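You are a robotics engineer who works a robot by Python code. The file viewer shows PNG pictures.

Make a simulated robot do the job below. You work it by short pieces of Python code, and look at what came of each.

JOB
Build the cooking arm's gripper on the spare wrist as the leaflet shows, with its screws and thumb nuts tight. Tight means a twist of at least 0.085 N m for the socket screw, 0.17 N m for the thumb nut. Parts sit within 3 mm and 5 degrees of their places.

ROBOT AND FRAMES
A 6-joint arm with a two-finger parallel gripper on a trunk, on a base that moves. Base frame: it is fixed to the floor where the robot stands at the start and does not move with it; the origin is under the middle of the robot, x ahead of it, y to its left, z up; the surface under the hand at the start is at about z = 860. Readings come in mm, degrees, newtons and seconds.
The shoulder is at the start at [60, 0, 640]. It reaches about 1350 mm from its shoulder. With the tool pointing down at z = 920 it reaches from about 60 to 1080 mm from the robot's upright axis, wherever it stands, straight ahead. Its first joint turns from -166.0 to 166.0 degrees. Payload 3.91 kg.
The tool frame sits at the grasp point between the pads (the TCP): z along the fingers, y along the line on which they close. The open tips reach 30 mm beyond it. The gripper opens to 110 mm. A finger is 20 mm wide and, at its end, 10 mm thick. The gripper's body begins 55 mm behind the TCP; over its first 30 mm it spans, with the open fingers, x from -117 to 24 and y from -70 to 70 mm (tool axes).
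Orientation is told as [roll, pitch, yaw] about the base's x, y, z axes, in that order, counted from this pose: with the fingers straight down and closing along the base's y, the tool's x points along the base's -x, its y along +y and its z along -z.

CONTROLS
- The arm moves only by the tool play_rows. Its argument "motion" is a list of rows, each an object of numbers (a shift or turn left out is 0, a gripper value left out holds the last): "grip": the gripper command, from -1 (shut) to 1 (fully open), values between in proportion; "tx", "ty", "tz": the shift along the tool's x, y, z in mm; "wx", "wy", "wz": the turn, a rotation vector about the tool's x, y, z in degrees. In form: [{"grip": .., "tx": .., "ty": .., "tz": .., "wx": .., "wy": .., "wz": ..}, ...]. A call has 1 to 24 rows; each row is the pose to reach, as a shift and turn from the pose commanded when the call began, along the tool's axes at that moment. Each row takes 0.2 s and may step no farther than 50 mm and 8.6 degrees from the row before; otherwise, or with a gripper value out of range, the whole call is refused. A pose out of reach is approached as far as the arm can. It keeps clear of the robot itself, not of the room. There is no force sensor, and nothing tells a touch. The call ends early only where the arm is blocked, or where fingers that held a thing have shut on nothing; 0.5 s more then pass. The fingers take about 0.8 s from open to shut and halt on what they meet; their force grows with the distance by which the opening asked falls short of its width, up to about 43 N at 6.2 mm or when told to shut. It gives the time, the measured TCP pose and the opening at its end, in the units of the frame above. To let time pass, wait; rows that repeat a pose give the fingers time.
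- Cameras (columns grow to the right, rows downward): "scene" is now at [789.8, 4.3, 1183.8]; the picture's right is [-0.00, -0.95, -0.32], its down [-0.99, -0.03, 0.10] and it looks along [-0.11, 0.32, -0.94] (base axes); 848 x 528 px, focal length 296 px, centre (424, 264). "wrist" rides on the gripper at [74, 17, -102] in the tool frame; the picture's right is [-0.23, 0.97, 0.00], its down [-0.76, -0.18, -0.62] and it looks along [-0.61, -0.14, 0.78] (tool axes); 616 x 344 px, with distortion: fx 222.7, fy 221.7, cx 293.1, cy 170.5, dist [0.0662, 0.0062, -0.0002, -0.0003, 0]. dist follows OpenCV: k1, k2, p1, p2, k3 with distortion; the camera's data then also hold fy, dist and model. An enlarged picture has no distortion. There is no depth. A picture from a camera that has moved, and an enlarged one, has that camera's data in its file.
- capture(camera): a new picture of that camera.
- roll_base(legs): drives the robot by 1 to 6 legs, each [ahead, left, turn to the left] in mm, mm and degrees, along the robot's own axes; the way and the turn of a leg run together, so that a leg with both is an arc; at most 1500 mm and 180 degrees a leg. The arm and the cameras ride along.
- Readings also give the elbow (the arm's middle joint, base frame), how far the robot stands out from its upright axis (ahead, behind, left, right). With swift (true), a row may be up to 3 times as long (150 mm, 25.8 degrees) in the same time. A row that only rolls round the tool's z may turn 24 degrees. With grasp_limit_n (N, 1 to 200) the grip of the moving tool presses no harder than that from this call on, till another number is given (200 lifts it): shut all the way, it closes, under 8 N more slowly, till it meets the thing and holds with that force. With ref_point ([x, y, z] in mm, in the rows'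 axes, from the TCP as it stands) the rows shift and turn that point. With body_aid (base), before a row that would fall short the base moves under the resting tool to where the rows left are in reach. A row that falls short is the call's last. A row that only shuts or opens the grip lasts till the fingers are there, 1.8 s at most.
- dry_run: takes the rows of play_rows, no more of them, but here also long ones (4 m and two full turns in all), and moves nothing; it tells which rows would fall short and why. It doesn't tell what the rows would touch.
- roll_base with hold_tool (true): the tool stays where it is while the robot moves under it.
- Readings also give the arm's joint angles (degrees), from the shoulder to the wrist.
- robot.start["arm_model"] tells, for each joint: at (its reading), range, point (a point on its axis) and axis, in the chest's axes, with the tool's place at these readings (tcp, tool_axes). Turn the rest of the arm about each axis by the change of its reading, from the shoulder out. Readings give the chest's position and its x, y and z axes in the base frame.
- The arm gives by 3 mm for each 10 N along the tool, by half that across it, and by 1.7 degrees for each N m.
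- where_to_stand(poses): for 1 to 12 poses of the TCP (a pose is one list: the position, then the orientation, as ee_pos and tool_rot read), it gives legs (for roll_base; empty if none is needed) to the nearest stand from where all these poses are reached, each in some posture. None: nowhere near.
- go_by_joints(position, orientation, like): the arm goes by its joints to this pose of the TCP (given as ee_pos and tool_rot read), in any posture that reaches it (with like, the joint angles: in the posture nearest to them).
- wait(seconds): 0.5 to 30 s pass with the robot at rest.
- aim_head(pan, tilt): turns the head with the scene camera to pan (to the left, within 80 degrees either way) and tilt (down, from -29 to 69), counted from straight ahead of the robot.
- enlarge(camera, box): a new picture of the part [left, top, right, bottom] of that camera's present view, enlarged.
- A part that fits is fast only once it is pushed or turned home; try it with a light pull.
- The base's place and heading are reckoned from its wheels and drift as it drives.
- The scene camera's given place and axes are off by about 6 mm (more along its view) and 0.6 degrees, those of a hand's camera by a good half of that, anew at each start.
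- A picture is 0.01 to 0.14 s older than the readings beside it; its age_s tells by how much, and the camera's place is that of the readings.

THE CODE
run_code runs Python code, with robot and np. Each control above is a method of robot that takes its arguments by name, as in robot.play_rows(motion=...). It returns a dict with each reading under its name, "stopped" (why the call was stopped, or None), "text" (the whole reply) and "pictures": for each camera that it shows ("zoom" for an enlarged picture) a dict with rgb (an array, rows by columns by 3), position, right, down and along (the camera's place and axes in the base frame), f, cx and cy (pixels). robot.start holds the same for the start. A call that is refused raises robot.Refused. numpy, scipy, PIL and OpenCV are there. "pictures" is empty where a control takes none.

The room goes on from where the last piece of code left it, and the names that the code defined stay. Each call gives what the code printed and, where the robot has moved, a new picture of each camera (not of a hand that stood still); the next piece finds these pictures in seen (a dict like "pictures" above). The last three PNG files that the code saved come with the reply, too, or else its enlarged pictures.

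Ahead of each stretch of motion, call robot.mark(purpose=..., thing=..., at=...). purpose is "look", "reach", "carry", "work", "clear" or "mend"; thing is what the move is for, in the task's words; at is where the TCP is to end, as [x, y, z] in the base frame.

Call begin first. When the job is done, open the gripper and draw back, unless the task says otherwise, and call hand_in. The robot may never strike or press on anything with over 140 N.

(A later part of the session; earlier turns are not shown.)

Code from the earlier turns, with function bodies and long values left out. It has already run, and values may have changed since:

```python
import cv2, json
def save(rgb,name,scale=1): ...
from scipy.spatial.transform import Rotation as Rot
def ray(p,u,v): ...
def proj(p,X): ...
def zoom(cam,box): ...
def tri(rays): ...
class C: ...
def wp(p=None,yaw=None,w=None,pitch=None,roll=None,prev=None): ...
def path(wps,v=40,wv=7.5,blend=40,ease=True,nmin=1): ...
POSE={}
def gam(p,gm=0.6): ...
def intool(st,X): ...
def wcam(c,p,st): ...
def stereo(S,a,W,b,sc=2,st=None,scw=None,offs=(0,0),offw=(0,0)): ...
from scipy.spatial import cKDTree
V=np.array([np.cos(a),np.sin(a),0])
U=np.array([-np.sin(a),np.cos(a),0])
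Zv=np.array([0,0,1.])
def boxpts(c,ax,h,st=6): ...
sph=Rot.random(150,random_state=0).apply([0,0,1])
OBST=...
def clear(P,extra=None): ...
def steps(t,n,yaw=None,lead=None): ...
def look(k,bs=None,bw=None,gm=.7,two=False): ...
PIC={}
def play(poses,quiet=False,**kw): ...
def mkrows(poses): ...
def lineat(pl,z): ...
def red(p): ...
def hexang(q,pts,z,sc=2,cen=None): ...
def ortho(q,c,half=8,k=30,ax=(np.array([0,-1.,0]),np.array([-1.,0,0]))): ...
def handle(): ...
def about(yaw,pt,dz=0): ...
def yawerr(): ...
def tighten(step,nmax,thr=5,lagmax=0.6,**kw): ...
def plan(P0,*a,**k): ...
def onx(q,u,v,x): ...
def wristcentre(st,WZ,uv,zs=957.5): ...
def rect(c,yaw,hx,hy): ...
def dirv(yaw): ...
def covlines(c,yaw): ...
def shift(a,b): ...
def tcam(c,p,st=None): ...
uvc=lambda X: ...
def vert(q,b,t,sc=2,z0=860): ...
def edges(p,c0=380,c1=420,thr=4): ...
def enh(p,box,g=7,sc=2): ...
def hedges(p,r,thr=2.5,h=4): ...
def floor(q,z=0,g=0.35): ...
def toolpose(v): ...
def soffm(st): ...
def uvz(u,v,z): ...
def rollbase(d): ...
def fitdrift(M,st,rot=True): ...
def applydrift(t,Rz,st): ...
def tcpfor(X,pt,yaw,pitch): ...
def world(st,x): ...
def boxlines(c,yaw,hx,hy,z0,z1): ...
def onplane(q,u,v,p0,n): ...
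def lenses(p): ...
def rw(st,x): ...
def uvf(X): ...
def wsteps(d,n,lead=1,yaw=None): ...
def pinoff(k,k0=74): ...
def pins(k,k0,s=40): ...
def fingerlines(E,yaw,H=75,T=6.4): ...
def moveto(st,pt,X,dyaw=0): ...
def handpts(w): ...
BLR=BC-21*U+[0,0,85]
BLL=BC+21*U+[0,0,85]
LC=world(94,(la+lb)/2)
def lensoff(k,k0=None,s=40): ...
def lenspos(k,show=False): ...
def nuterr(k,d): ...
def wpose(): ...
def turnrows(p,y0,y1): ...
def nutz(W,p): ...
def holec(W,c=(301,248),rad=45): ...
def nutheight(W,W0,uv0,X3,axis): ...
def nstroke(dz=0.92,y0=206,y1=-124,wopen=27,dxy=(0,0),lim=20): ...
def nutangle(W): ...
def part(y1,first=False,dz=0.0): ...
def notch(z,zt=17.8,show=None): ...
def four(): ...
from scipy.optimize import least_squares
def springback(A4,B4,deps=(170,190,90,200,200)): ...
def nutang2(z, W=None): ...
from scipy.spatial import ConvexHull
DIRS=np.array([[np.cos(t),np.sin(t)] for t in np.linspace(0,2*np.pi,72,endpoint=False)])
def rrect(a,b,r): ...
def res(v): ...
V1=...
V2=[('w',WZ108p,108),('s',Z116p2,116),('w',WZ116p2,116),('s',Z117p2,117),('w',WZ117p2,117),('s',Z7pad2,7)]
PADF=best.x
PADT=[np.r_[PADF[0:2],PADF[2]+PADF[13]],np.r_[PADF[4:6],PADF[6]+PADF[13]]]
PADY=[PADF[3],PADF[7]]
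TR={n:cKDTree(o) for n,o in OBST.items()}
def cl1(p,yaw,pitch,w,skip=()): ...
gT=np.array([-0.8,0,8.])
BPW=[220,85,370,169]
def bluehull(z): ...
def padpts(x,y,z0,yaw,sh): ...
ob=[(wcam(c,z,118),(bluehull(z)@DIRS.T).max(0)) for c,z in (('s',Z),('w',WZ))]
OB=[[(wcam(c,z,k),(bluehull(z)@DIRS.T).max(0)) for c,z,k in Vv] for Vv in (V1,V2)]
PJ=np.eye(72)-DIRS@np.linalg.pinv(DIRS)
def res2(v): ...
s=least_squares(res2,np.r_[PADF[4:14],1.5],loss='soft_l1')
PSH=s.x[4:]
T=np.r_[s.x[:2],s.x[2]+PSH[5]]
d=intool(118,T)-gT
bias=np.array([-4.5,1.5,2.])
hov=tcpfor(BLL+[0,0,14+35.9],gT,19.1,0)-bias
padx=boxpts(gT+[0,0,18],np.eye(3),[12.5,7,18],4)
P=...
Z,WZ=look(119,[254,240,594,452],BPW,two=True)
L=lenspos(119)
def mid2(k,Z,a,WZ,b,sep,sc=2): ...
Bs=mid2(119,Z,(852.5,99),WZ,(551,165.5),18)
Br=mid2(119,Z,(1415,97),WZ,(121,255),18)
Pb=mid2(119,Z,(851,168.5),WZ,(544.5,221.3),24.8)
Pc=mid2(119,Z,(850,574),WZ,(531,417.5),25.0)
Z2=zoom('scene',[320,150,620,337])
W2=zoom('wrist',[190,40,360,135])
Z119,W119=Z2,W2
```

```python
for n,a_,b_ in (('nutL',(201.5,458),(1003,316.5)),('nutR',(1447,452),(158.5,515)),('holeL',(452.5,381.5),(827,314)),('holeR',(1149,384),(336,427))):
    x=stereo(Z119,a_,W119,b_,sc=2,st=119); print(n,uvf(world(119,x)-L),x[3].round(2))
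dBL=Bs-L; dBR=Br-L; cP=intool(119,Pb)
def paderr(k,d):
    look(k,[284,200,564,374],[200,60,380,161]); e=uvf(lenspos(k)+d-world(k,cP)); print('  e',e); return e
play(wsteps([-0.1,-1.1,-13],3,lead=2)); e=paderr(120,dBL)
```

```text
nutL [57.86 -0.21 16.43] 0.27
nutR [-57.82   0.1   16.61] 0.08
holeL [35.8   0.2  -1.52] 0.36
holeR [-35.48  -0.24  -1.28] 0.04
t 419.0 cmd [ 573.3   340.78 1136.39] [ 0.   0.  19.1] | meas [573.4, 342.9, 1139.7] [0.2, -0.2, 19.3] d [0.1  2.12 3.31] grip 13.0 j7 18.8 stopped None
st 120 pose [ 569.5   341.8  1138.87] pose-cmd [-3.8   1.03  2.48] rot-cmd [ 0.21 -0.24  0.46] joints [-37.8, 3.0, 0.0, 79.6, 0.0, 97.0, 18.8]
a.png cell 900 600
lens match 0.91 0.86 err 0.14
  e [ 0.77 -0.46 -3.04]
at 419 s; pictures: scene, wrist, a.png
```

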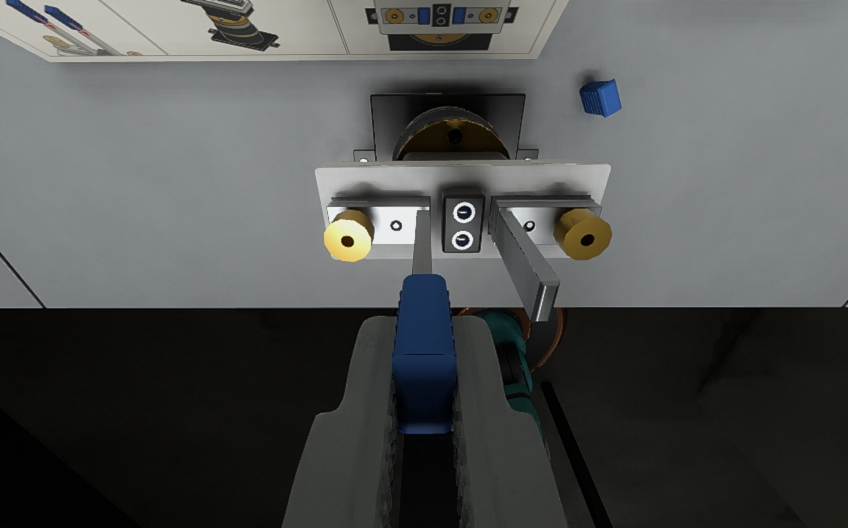

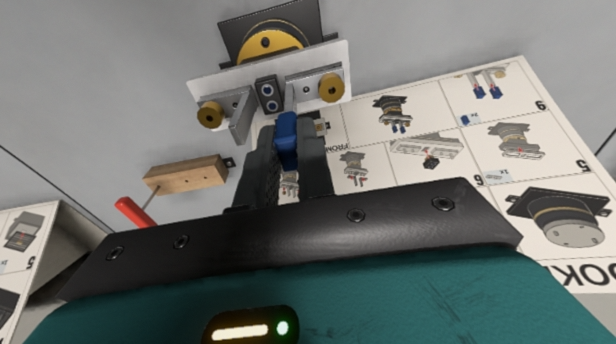

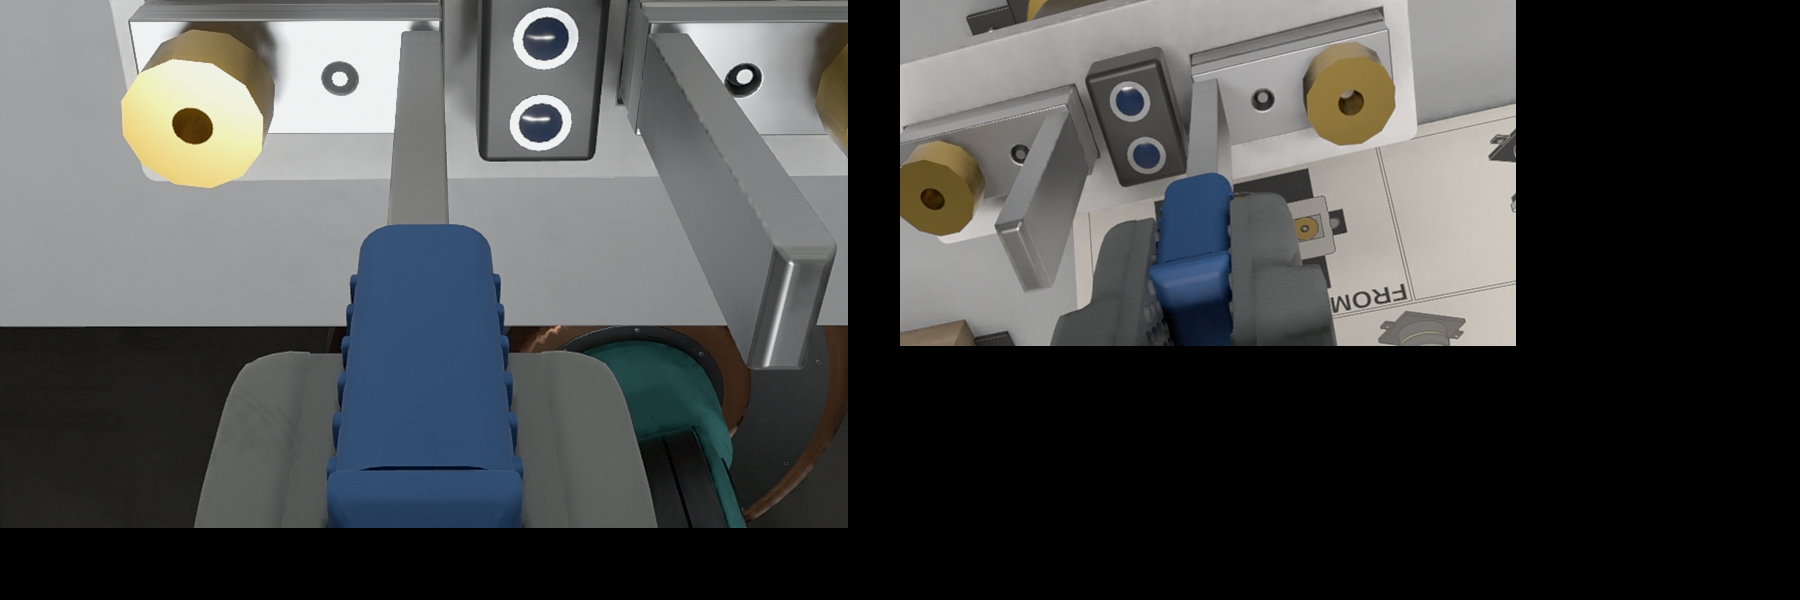

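```python
robot.mark(purpose='work',thing='first blue pad',at=[float(C.p[0]),float(C.p[1]),1104.])
play(wsteps([0.6,-0.35,-10],4,lead=1)); e=paderr(121,dBL)
if e[2]>4.5:
    play(wsteps([0.5*e[0],0.5*e[1],-22],5,lead=2)); e=paderr(122,dBL)
```

```text
t 420.2 cmd [ 572.77  341.23 1126.39] [ 0.   0.  19.1] | meas [573.8, 344.4, 1129.3] [0.1, -0.1, 19.3] d [1.03 3.17 2.91] grip 13.0 j7 18.8 stopped None
st 121 pose [ 569.08  342.52 1128.6 ] pose-cmd [-3.69  1.29  2.21] rot-cmd [ 0.1  -0.12  0.48] joints [-37.9, 2.9, 0.0, 80.8, 0.0, 96.0, 18.8]
a.png cell 900 600
lens match 0.9 0.86 err 0.19
  e [-0.21 -0.24  6.65]
t 421.6 cmd [ 572.69  341.09 1104.39] [ 0.   0.  19.1] | meas [573.8, 343.2, 1107.3] [-0.2, -0.2, 19.1] d [1.11 2.11 2.91] grip 13.0 j7 19.0 stopped None
st 122 pose [ 569.15  342.37 1107.13] pose-cmd [-3.54  1.29  2.74] rot-cmd [-0.02 -0.3   0.39] joints [-38.0, 2.5, 0.0, 83.5, -0.2, 93.7, 19.0]
a.png cell 900 600
lens match 0.87 0.85 err 0.18
  e [-0.51 -0.15 27.94]
at 422 s; pictures: scene, wrist, a.png
```

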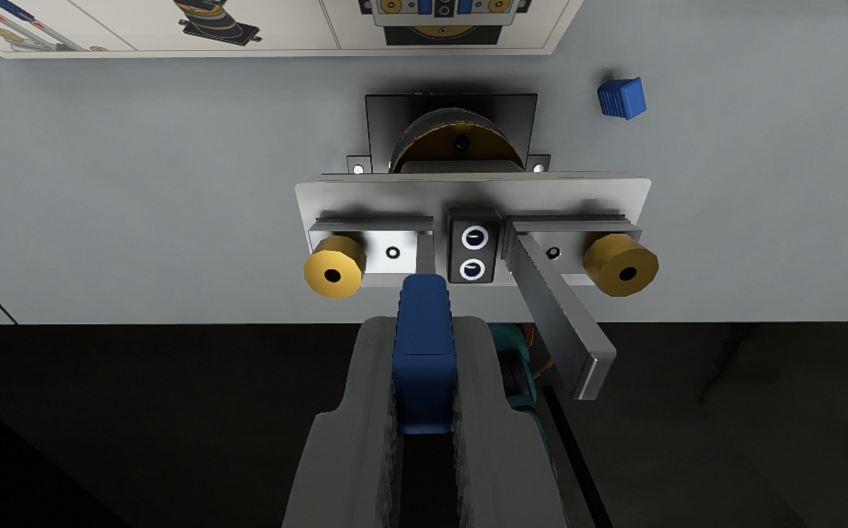

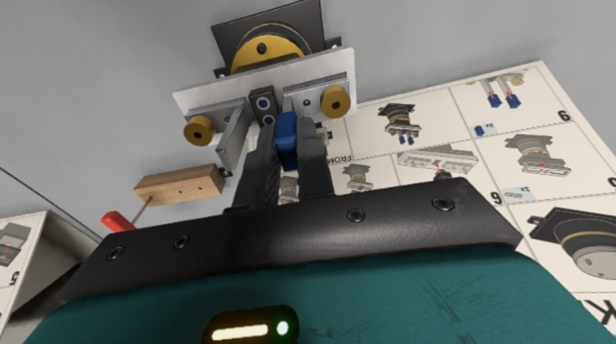

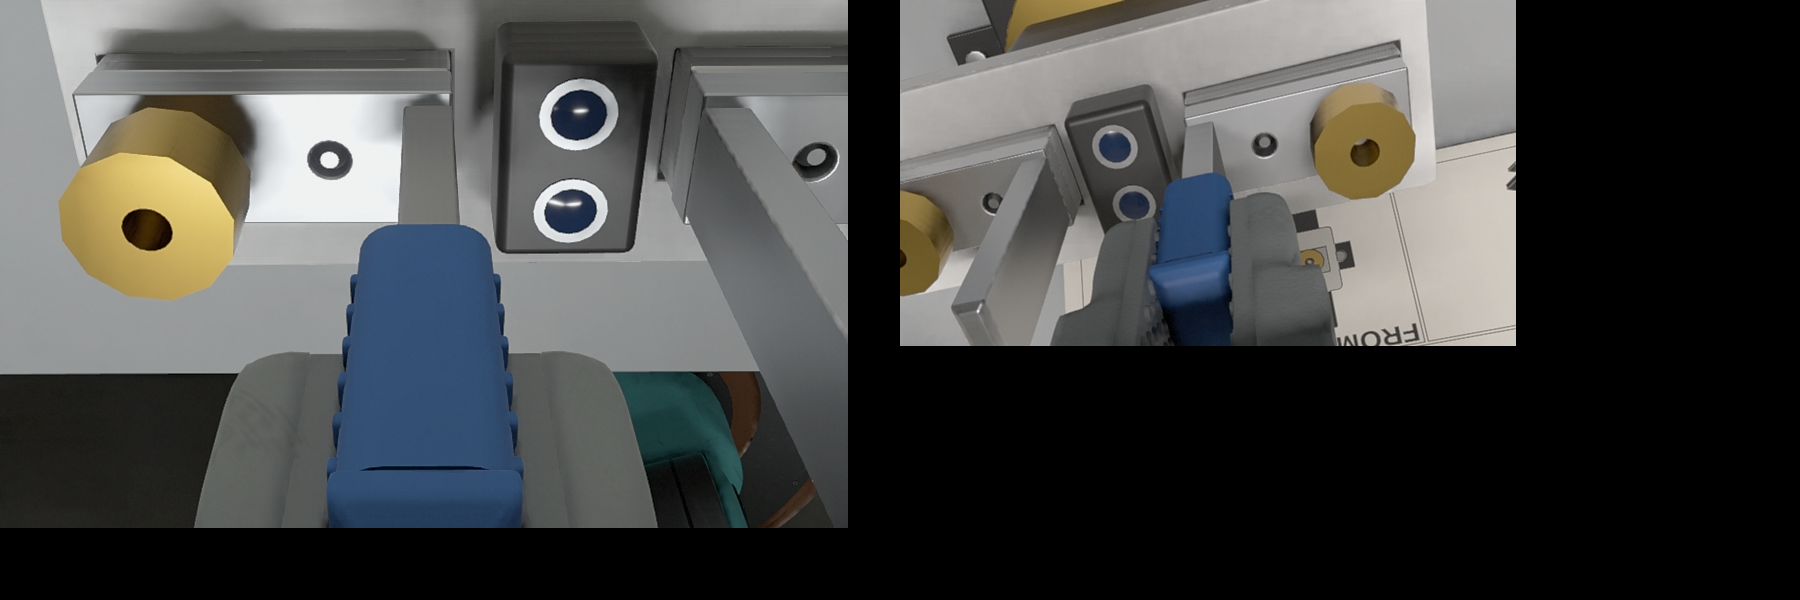

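```python
play(wsteps([-0.3,-0.1,-11.5],4,lead=1)); e=paderr(123,dBL)
def slip(k0,k1,box=(330,215,520,528)):
    a,b=[cv2.cvtColor(PIC[k][2]['rgb'],cv2.COLOR_RGB2GRAY).astype(np.float32) for k in (k0,k1)]
    T_=a[450:490,350:500]; M=cv2.matchTemplate(b[400:528,330:520],T_,cv2.TM_CCOEFF_NORMED); j,i=np.unravel_index(M.argmax(),M.shape); print('pad shift in grasp px',i-20,j-50,round(float(M.max()),2))
slip(122,123)
```

```text
t 422.6 cmd [ 572.7   340.77 1092.89] [ 0.   0.  19.1] | meas [572.1, 344.5, 1104.2] [-0.1, -0.3, 19.1] d [-0.6   3.73 11.31] grip 13.0 j7 18.9 stopped None
st 123 pose [ 568.53  342.24 1104.82] pose-cmd [-4.17  1.47 11.93] rot-cmd [ 0.11 -0.33  0.37] joints [-37.9, 2.4, 0.0, 83.9, -0.1, 93.3, 18.9]
a.png cell 900 600
lens match 0.85 0.84 err 0.2
  e [-0.18  0.21 30.58]
pad shift in grasp px 0 0 0.99
at 423 s; pictures: scene, wrist, a.png
```

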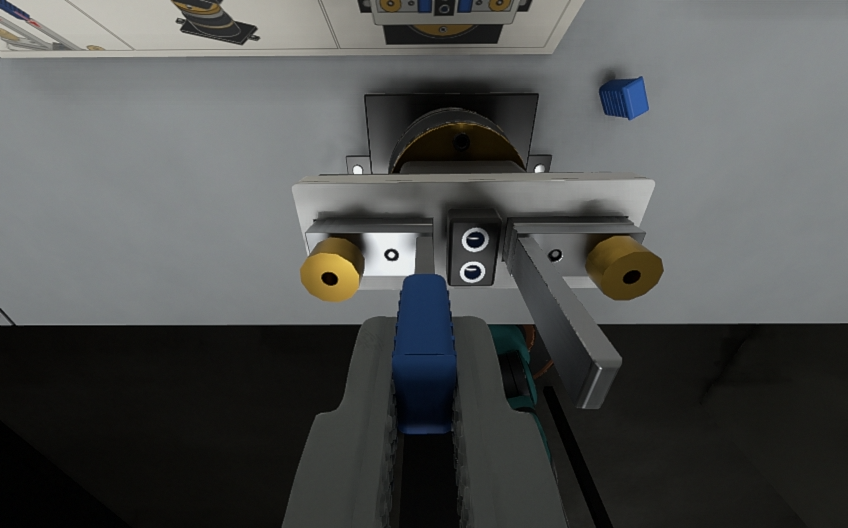

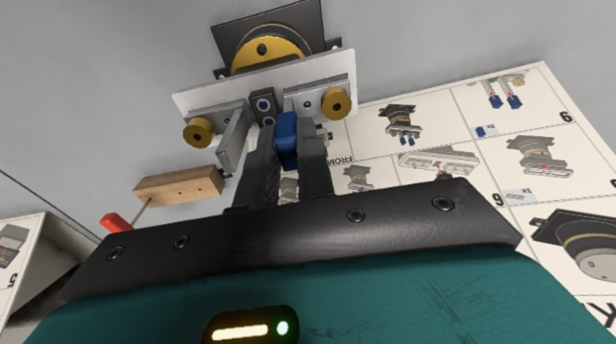

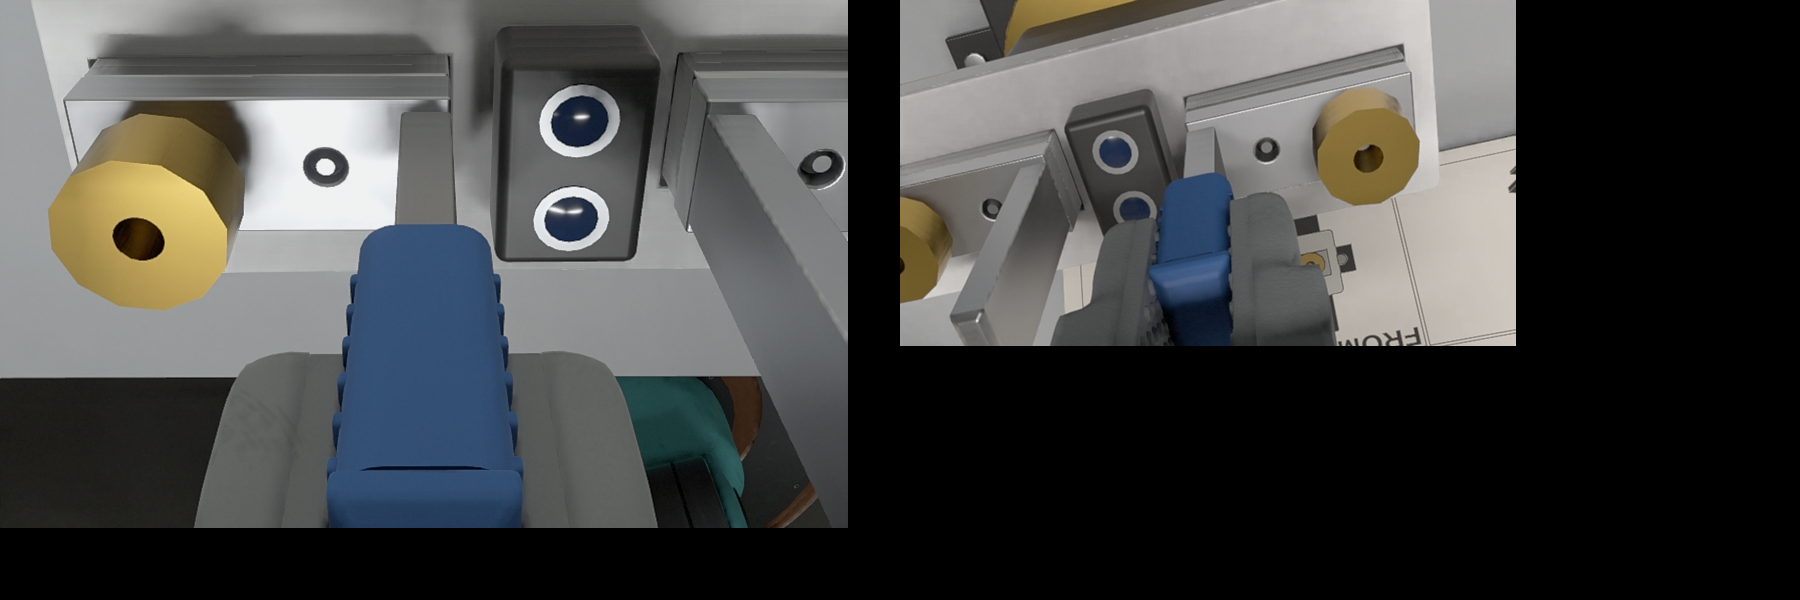

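```python
play([wp(p=[C.p[0],C.p[1],z]) for z in (1099.5,1103.5,1105.6)]); e=paderr(124,dBL); slip(123,124)
```

```text
t 423.3 cmd [ 572.7   340.77 1105.6 ] [ 0.   0.  19.1] | meas [572.1, 344.5, 1104.2] [-0.1, -0.2, 19.1] d [-0.6   3.73 -1.4 ] grip 13.0 j7 18.9 stopped None
st 124 pose [ 568.58  342.26 1104.81] pose-cmd [-4.12  1.49 -0.79] rot-cmd [ 0.08 -0.27  0.38] joints [-37.9, 2.3, 0.0, 83.9, -0.1, 93.3, 18.9]
a.png cell 900 600
lens match 0.85 0.83 err 0.2
  e [-0.17  0.17 30.68]
pad shift in grasp px 0 0 0.99
at 423 s; pictures: scene, wrist, a.png
```

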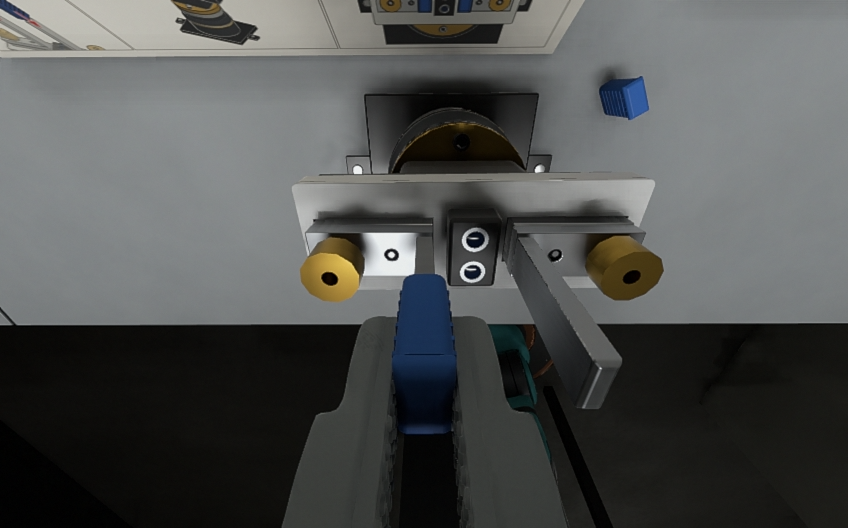

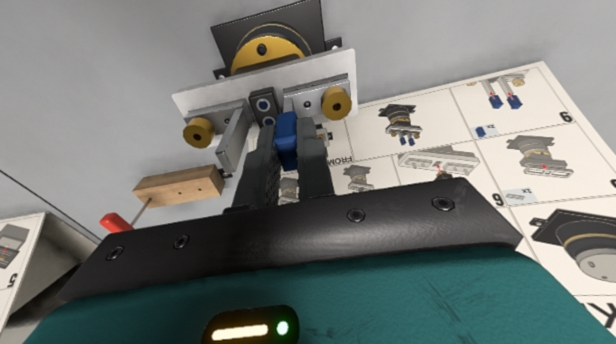

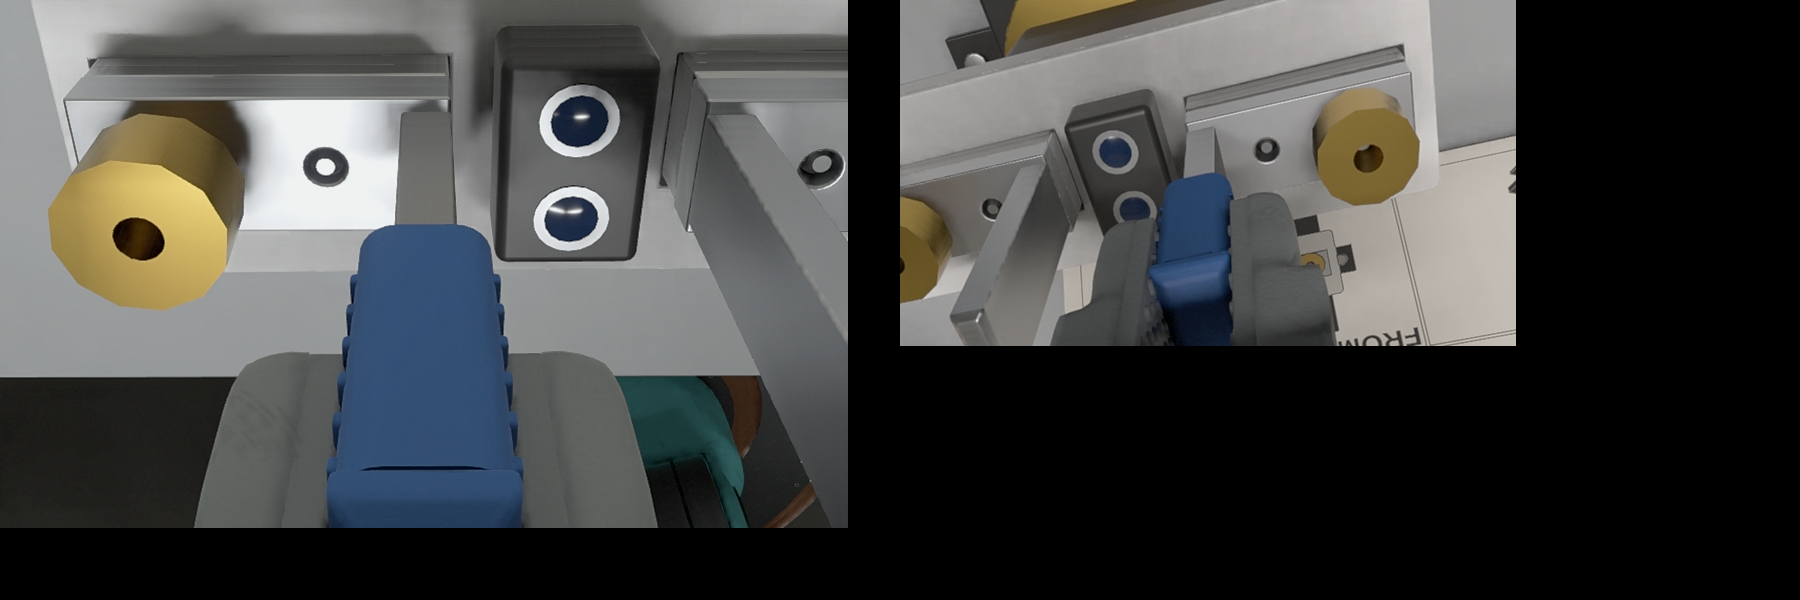

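```python
Z124p=zoom('scene',[552,54,693,142])
def handpts(w):
    L=[boxpts([0,0,-100],np.eye(3),[27,64,45],8)]
    for t in np.linspace(0,1.25,9): L.append(np.array([-70,0,-50])*(1-t)+np.array([-110,0,-131])*t+24*sph)
    L+=[np.array([-100,0,-72])+20*sph,np.array([81,19,-111])+33*sph,np.array([50,12,-120])+24*sph]
    L+=[np.array([0,0,-z])+55*sph for z in (150,180,205,240,280)]
    for sg in (1,-1): L+=[boxpts([0,sg*(w/2+7.5),-27],np.eye(3),[10,7.5,28],4),boxpts([0,sg*(w/2+5),15],np.eye(3),[10,5,15],4)]
    return np.concatenate(L)
OBST['padL']=boxpts(LC+21.3*U+[0,0,51.5],np.array([V,U,Zv]),[12.6,7.2,18],4); TR['padL']=cKDTree(OBST['padL'])
y1=PADY[0]-0.4; PT=-38; gp=np.array([-1,0,17.5]); bias=np.array([-3,1.5,2.5])
T1=np.r_[PADT[0][:2],895.9]; tg=tcpfor(T1-[0,0,11],gp,y1,PT)-bias; a_=dirv(PADY[0]); n_=dirv(PADY[0]+90)
hov=tg+[0,0,24]-22*a_
for q in (tg,hov,hov+[0,0,20]-25*a_): print(q,cl1(q+bias,y1,PT,34))
P0=np.array([wp(w=26)])
P=plan(P0,[dict(p=C.p+[0,0,66]),dict(p=[622,200,1150],yaw=30,pitch=-14,w=30),dict(p=hov+[0,0,75]-42*a_-14*n_,yaw=y1-2,pitch=PT+3,w=34),dict(p=hov+[0,0,22]-18*a_,yaw=y1,pitch=PT),dict(p=hov)],v=46,wv=8.2,blend=35)
for q in P: print(q.round(1),cl1(q[:3]+bias,q[3],q[4],q[6]))
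```

```text
[669.73 207.72 895.57] {'asm': 14, 'pad1': 10, 'table': 8}
[655.6  190.85 919.57] {'asm': 19, 'pad1': 11, 'table': 32}
[639.56 171.68 939.57] {'asm': 33, 'pad1': 37}
[ 572.7  340.8 1105.6   19.1    0.     0.    26. ] {'bladeR': 15, 'bladeL': 9, 'nuts': 35, 'padL': 6}
[ 572.7  340.8 1123.    19.1    0.     0.    26. ] {'bladeR': 15, 'bladeL': 9, 'padL': 6}
[ 574.1  336.7 1157.1   19.4   -0.4    0.    26.1] {'bladeR': 38, 'bladeL': 36, 'padL': 33}
[ 587.3  299.  1165.2   22.3   -4.2    0.    27.2] {}
[ 601.6  258.3 1159.    25.5   -8.2    0.    28.3] {}
[ 615.7  218.1 1150.9   28.8  -12.4    0.    29.5] {}
[ 625.3  190.5 1120.3   33.4  -18.     0.    30.8] {}
[ 629.9  177.1 1079.2   38.   -23.6    0.    31.8] {}
[ 634.5  163.7 1038.    42.7  -29.1    0.    32.9] {}
[639.1 155.8 995.8  47.  -34.3   0.   33.8] {}
[643.2 170.  955.4  49.1 -37.2   0.   34. ] {'asm': 35}
[649.7 183.8 930.8  49.7 -38.    0.   34. ] {'asm': 24, 'pad1': 21}
[655.6 190.8 919.6  49.7 -38.    0.   34. ] {'asm': 19, 'pad1': 11, 'table': 32}
at 423 s; pictures: 1143_zoom.png
```

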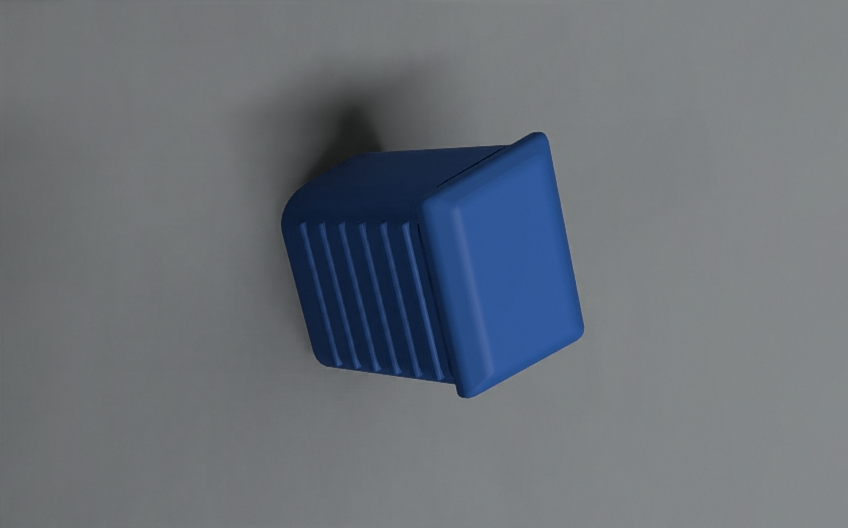

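```python
dr=robot.dry_run(motion=mkrows(np.vstack([P,wp(prev=P[-1],p=tg)]))); print(dr['text'][:400])
robot.mark(purpose='clear',thing='first blue pad',at=[float(C.p[0]),float(C.p[1]),1165.])
play(P[:1])
robot.mark(purpose='reach',thing='second blue pad',at=[float(x) for x in tg])
play(P[1:]); Z,WZ=look(125,[274,195,574,382],[220,75,370,159],two=True)
```

```text
every row is in reach
t 424.0 cmd [ 572.7   340.77 1105.6 ] [ 0.   0.  19.1] | meas [571.4, 342.5, 1106.5] [-0.1, -0.2, 19.1] d [-1.3   1.73  0.9 ] grip 26.3 j7 18.9 stopped None
t 426.8 cmd [655.6  190.85 919.57] [  0.   -38.    49.67] | meas [655.0, 193.1, 921.0] [0.2, -38.3, 49.7] d [-0.6   2.25  1.43] grip 31.9 j7 -54.0 stopped None
st 125 pose [652.46 192.32 921.09] pose-cmd [-3.15  1.47  1.51] rot-cmd [ 0.36 -0.11  0.41] joints [-15.1, -6.8, 0.0, 117.5, 32.5, 40.9, -54.0]
at 427 s; pictures: scene, wrist, a.png, b.png
```

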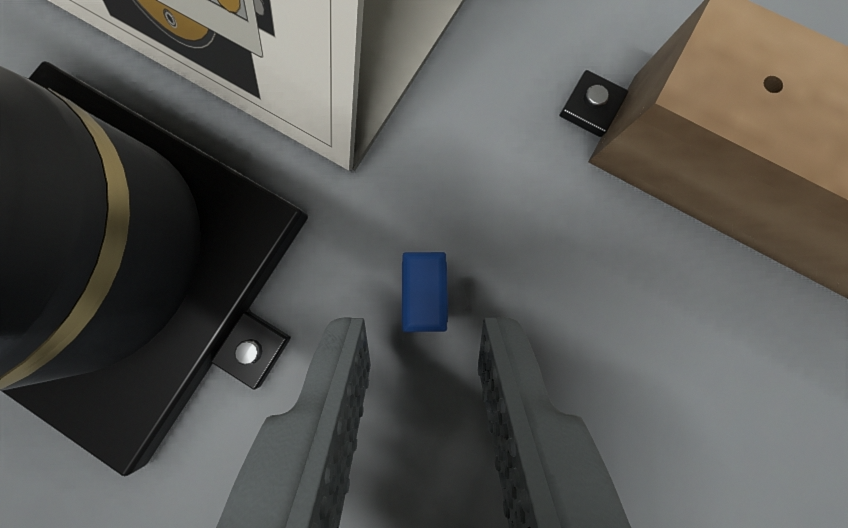

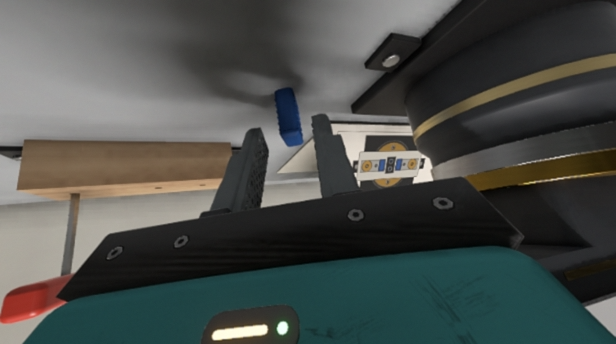

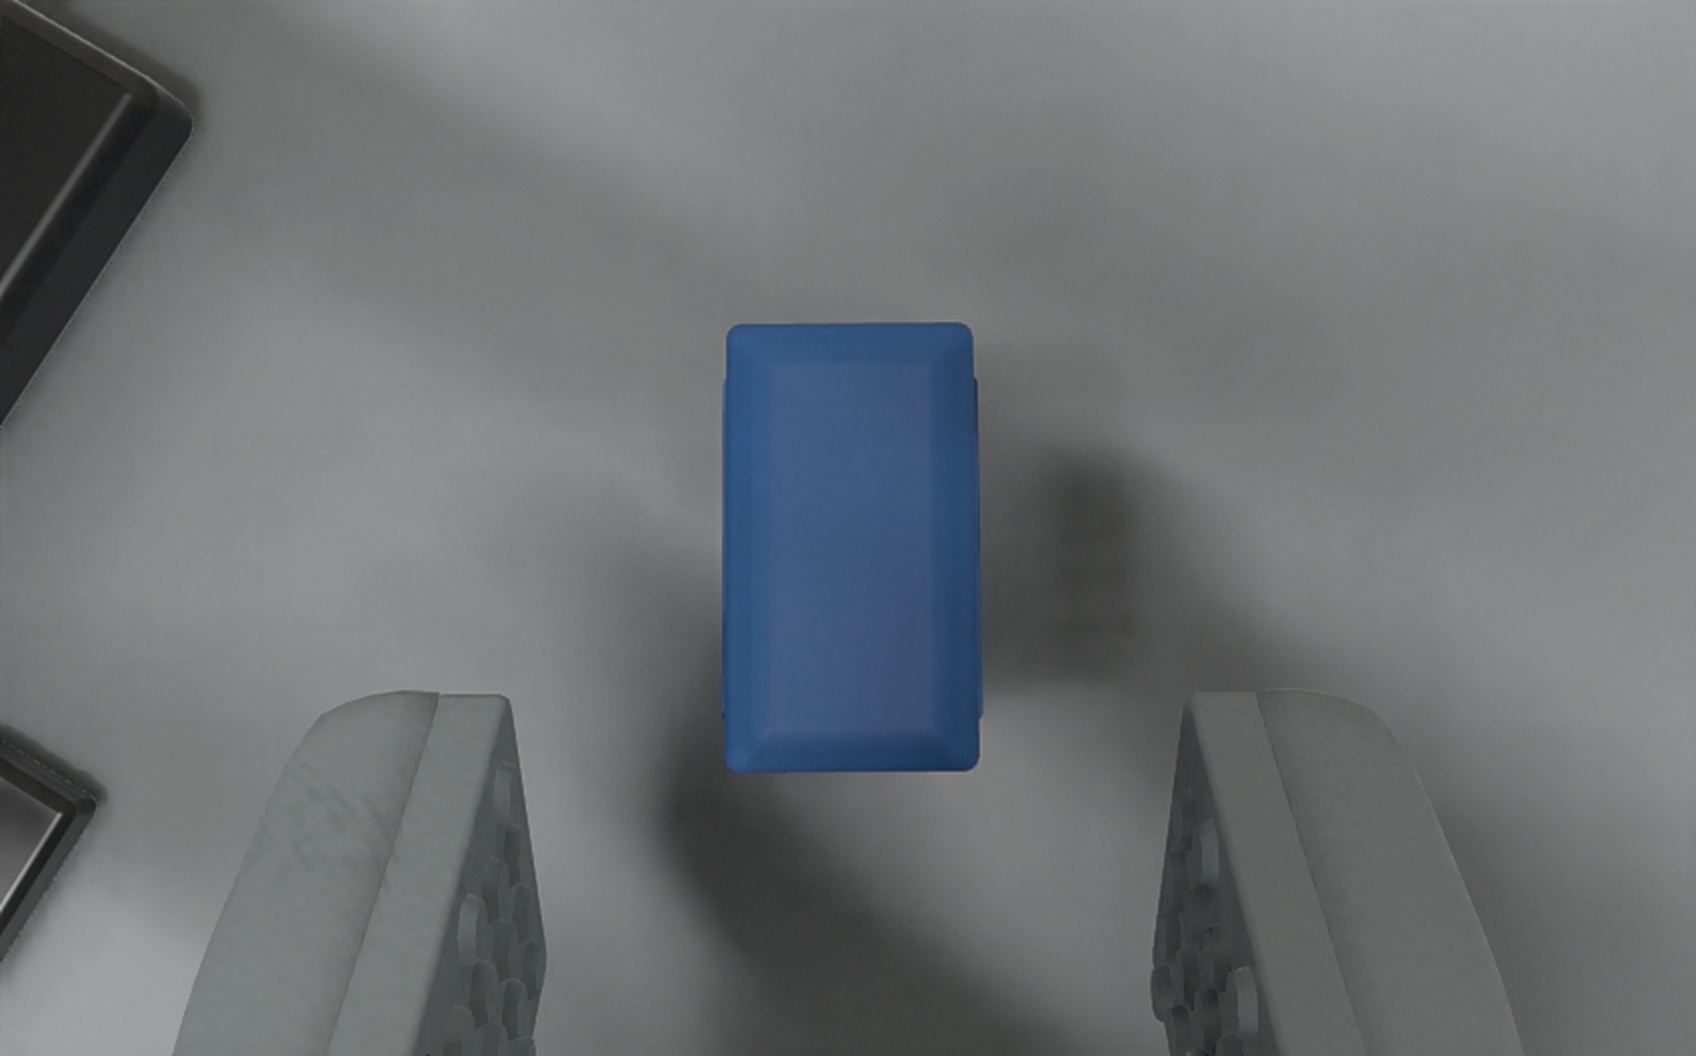

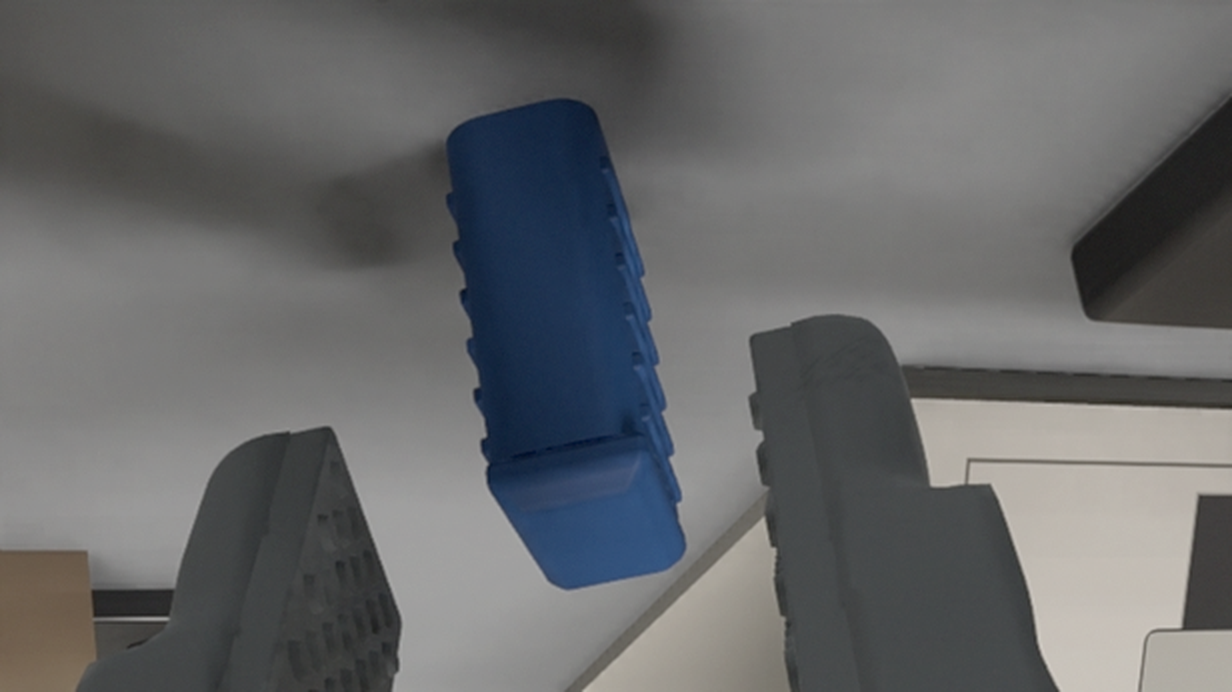

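```python
ob=[(wcam(c,z,125),(bluehull(z)@DIRS.T).max(0)) for c,z in (('s',Z),('w',WZ))]
s=least_squares(lambda v:np.concatenate([(proj(q,padpts(*v,PSH))@DIRS.T).max(0)-s_ for q,s_ in ob]),PADF[:4],loss='soft_l1'); print(s.x.round(2),np.abs(s.fun).reshape(-1,72).mean(1).round(1))
T1=np.r_[s.x[:2],s.x[2]+PSH[5]]; t2=moveto(125,gp,T1-[0,0,11]); print(t2,tg)
assert np.linalg.norm(t2-tg)<3.5
p0=C.p.copy(); P=[wp(p=p0+(t2-p0)*f) for f in (.3,.6,.85,1)]; P.append(wp(prev=P[-1],w=0)); play(P)
Z,WZ=look(126,[274,255,574,442],[220,85,370,169],two=True)
```

```text
[674.26 218.09 860.52  50.  ] [0.5 0.8]
[669.96 207.67 896.99] [669.73 207.72 895.57]
t 428.5 cmd [669.96 207.67 896.99] [  0.   -38.    49.67] | meas [669.1, 209.7, 898.4] [0.2, -38.3, 49.6] d [-0.86  2.03  1.41] grip 13.3 j7 -54.3 stopped None
st 126 pose [665.15 209.14 898.38] pose-cmd [-4.8   1.48  1.39] rot-cmd [ 0.33 -0.04  0.41] joints [-16.5, -4.5, 0.0, 117.7, 33.2, 38.2, -54.3]
at 429 s; pictures: scene, wrist, a.png, b.png
```

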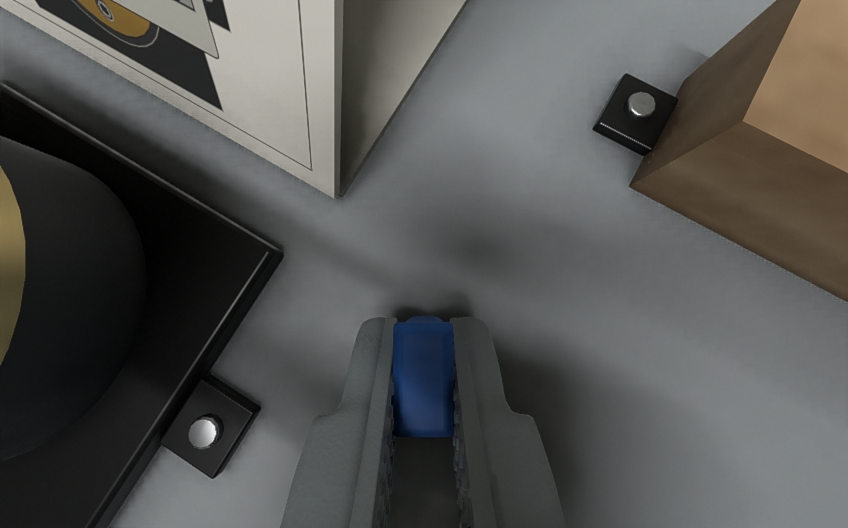

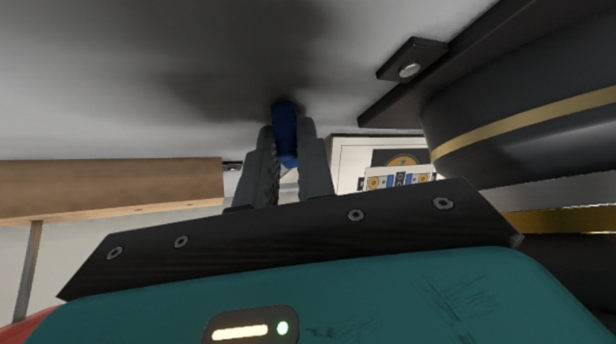

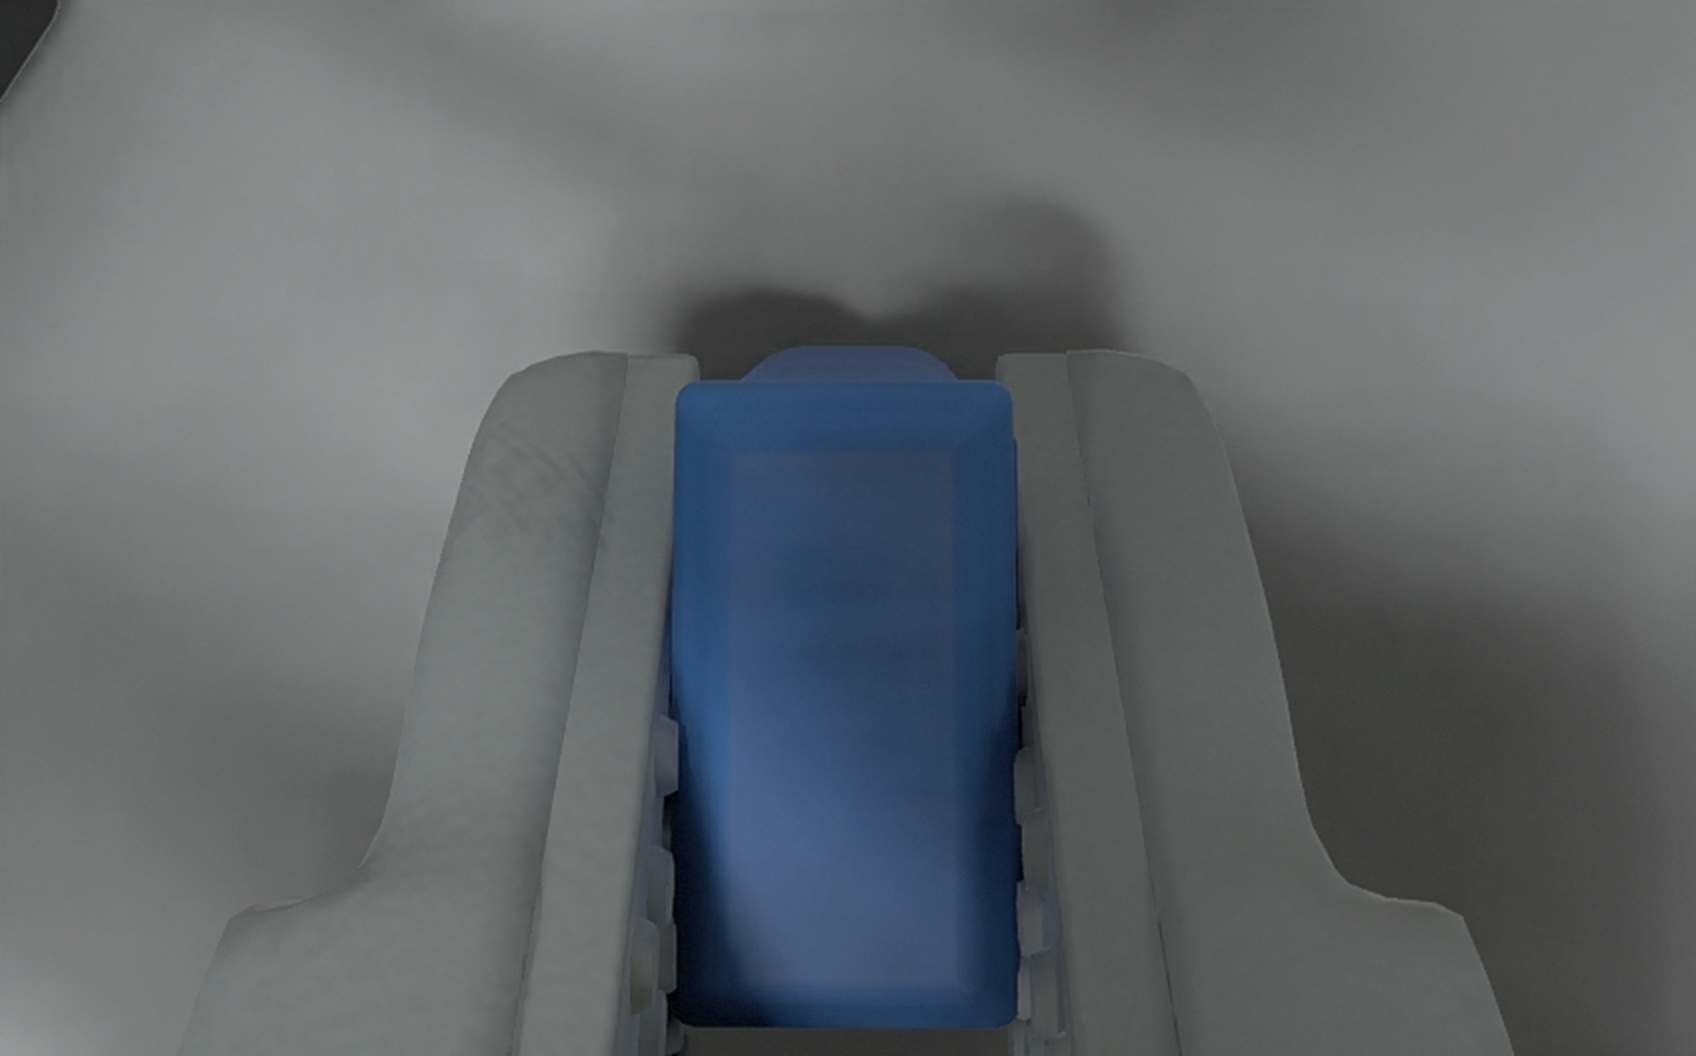

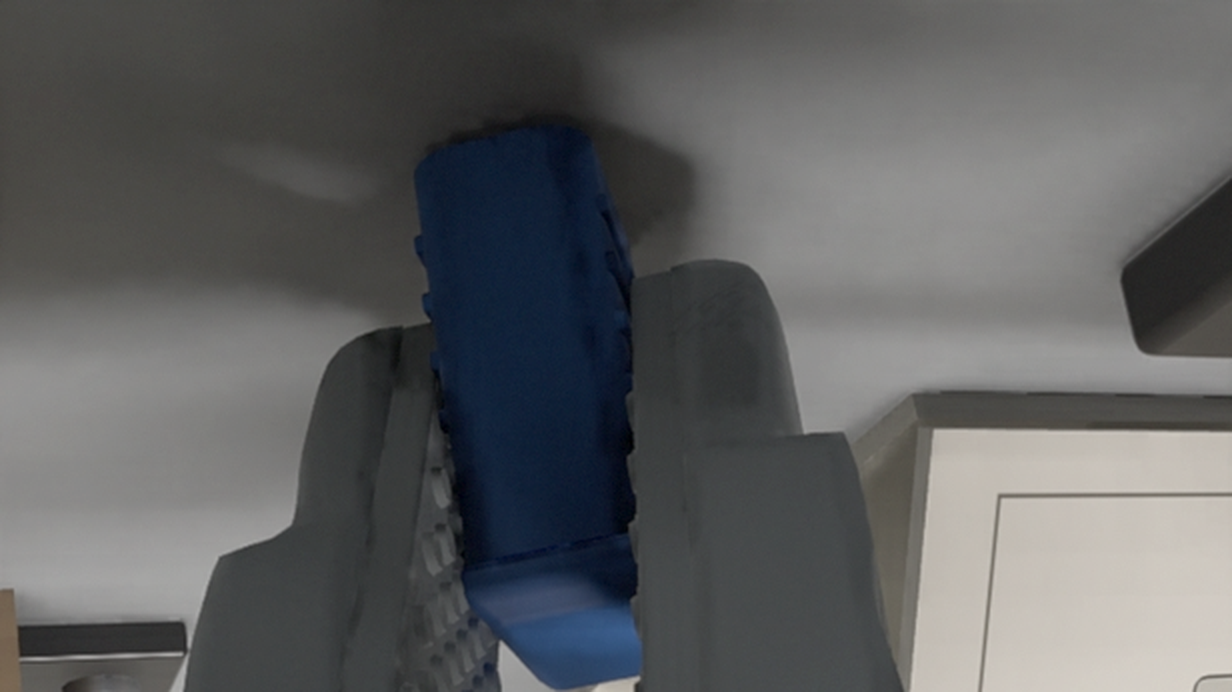

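```python
pad1o=OBST.pop('pad1'); TR.pop('pad1')
cP=intool(126,T1-[0,0,PSH[5]]); cP[1]=0; print(cP)
bias=np.array([-4.5,1.5,2.]); BT=LC+dBR+[0,0,2.5]; print(BT,BLR)
hov=tcpfor(BT+[0,0,10],cP,19.1,PT)-bias
padx=(pad1o-POSE[126][0])@POSE[126][1]
P=path([dict(p=C.p+[0,0,40]-30*a_-10*n_),dict(p=[648,160,1010],yaw=45),dict(p=[622,180,1150],yaw=27),dict(p=hov+[0,0,22]-12*U,yaw=19.1),dict(p=hov)],v=46,wv=8.2,blend=40)
m=clear(P+np.r_[bias,0,0,0,14],padx); dr=robot.dry_run(motion=mkrows(np.vstack([P,wp(prev=P[-1],p=hov-[0,0,55])]))); print(dr['text'][:300]); print(cl1(hov-[0,0,43]+bias,19.1,PT,26))
assert m>=8 and 'every row' in dr['text']
robot.mark(purpose='carry',thing='second blue pad',at=[float(hov[0]),float(hov[1]),float(hov[2]-43)])
play(P); Z,WZ=look(127,[254,250,594,462],[200,50,400,162],two=True)
```

```text
[13.49  0.   37.59]
[ 585.18  303.23 1092.92] [ 584.58  303.41 1093.49]
rows 11 clearance {'leaflet': (50, 0), 'key': (100, 0), 'asm': (16, 0), 'bladeR': (8, 10), 'bladeL': (28, 10), 'block': (72, 0), 'col': (45, 0), 'nuts': (51, 2), 'padL': (23, 10)}
every row is in reach
{'asm': 35, 'bladeR': 9, 'bladeL': 12, 'nuts': 25, 'padL': 7}
t 431.2 cmd [ 577.86  297.64 1138.84] [  0.  -38.   19.1] | meas [577.5, 298.7, 1143.0] [-0.2, -38.2, 19.6] d [-0.36  1.06  4.16] grip 13.4 j7 22.7 stopped None
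st 127 pose [ 573.65  297.6  1141.97] pose-cmd [-4.22 -0.04  3.14] rot-cmd [-0.09 -0.24  0.67] joints [-38.2, -11.3, 0.0, 98.4, -14.0, 57.1, 22.7]
at 431 s; pictures: scene, wrist, a.png, b.png
```

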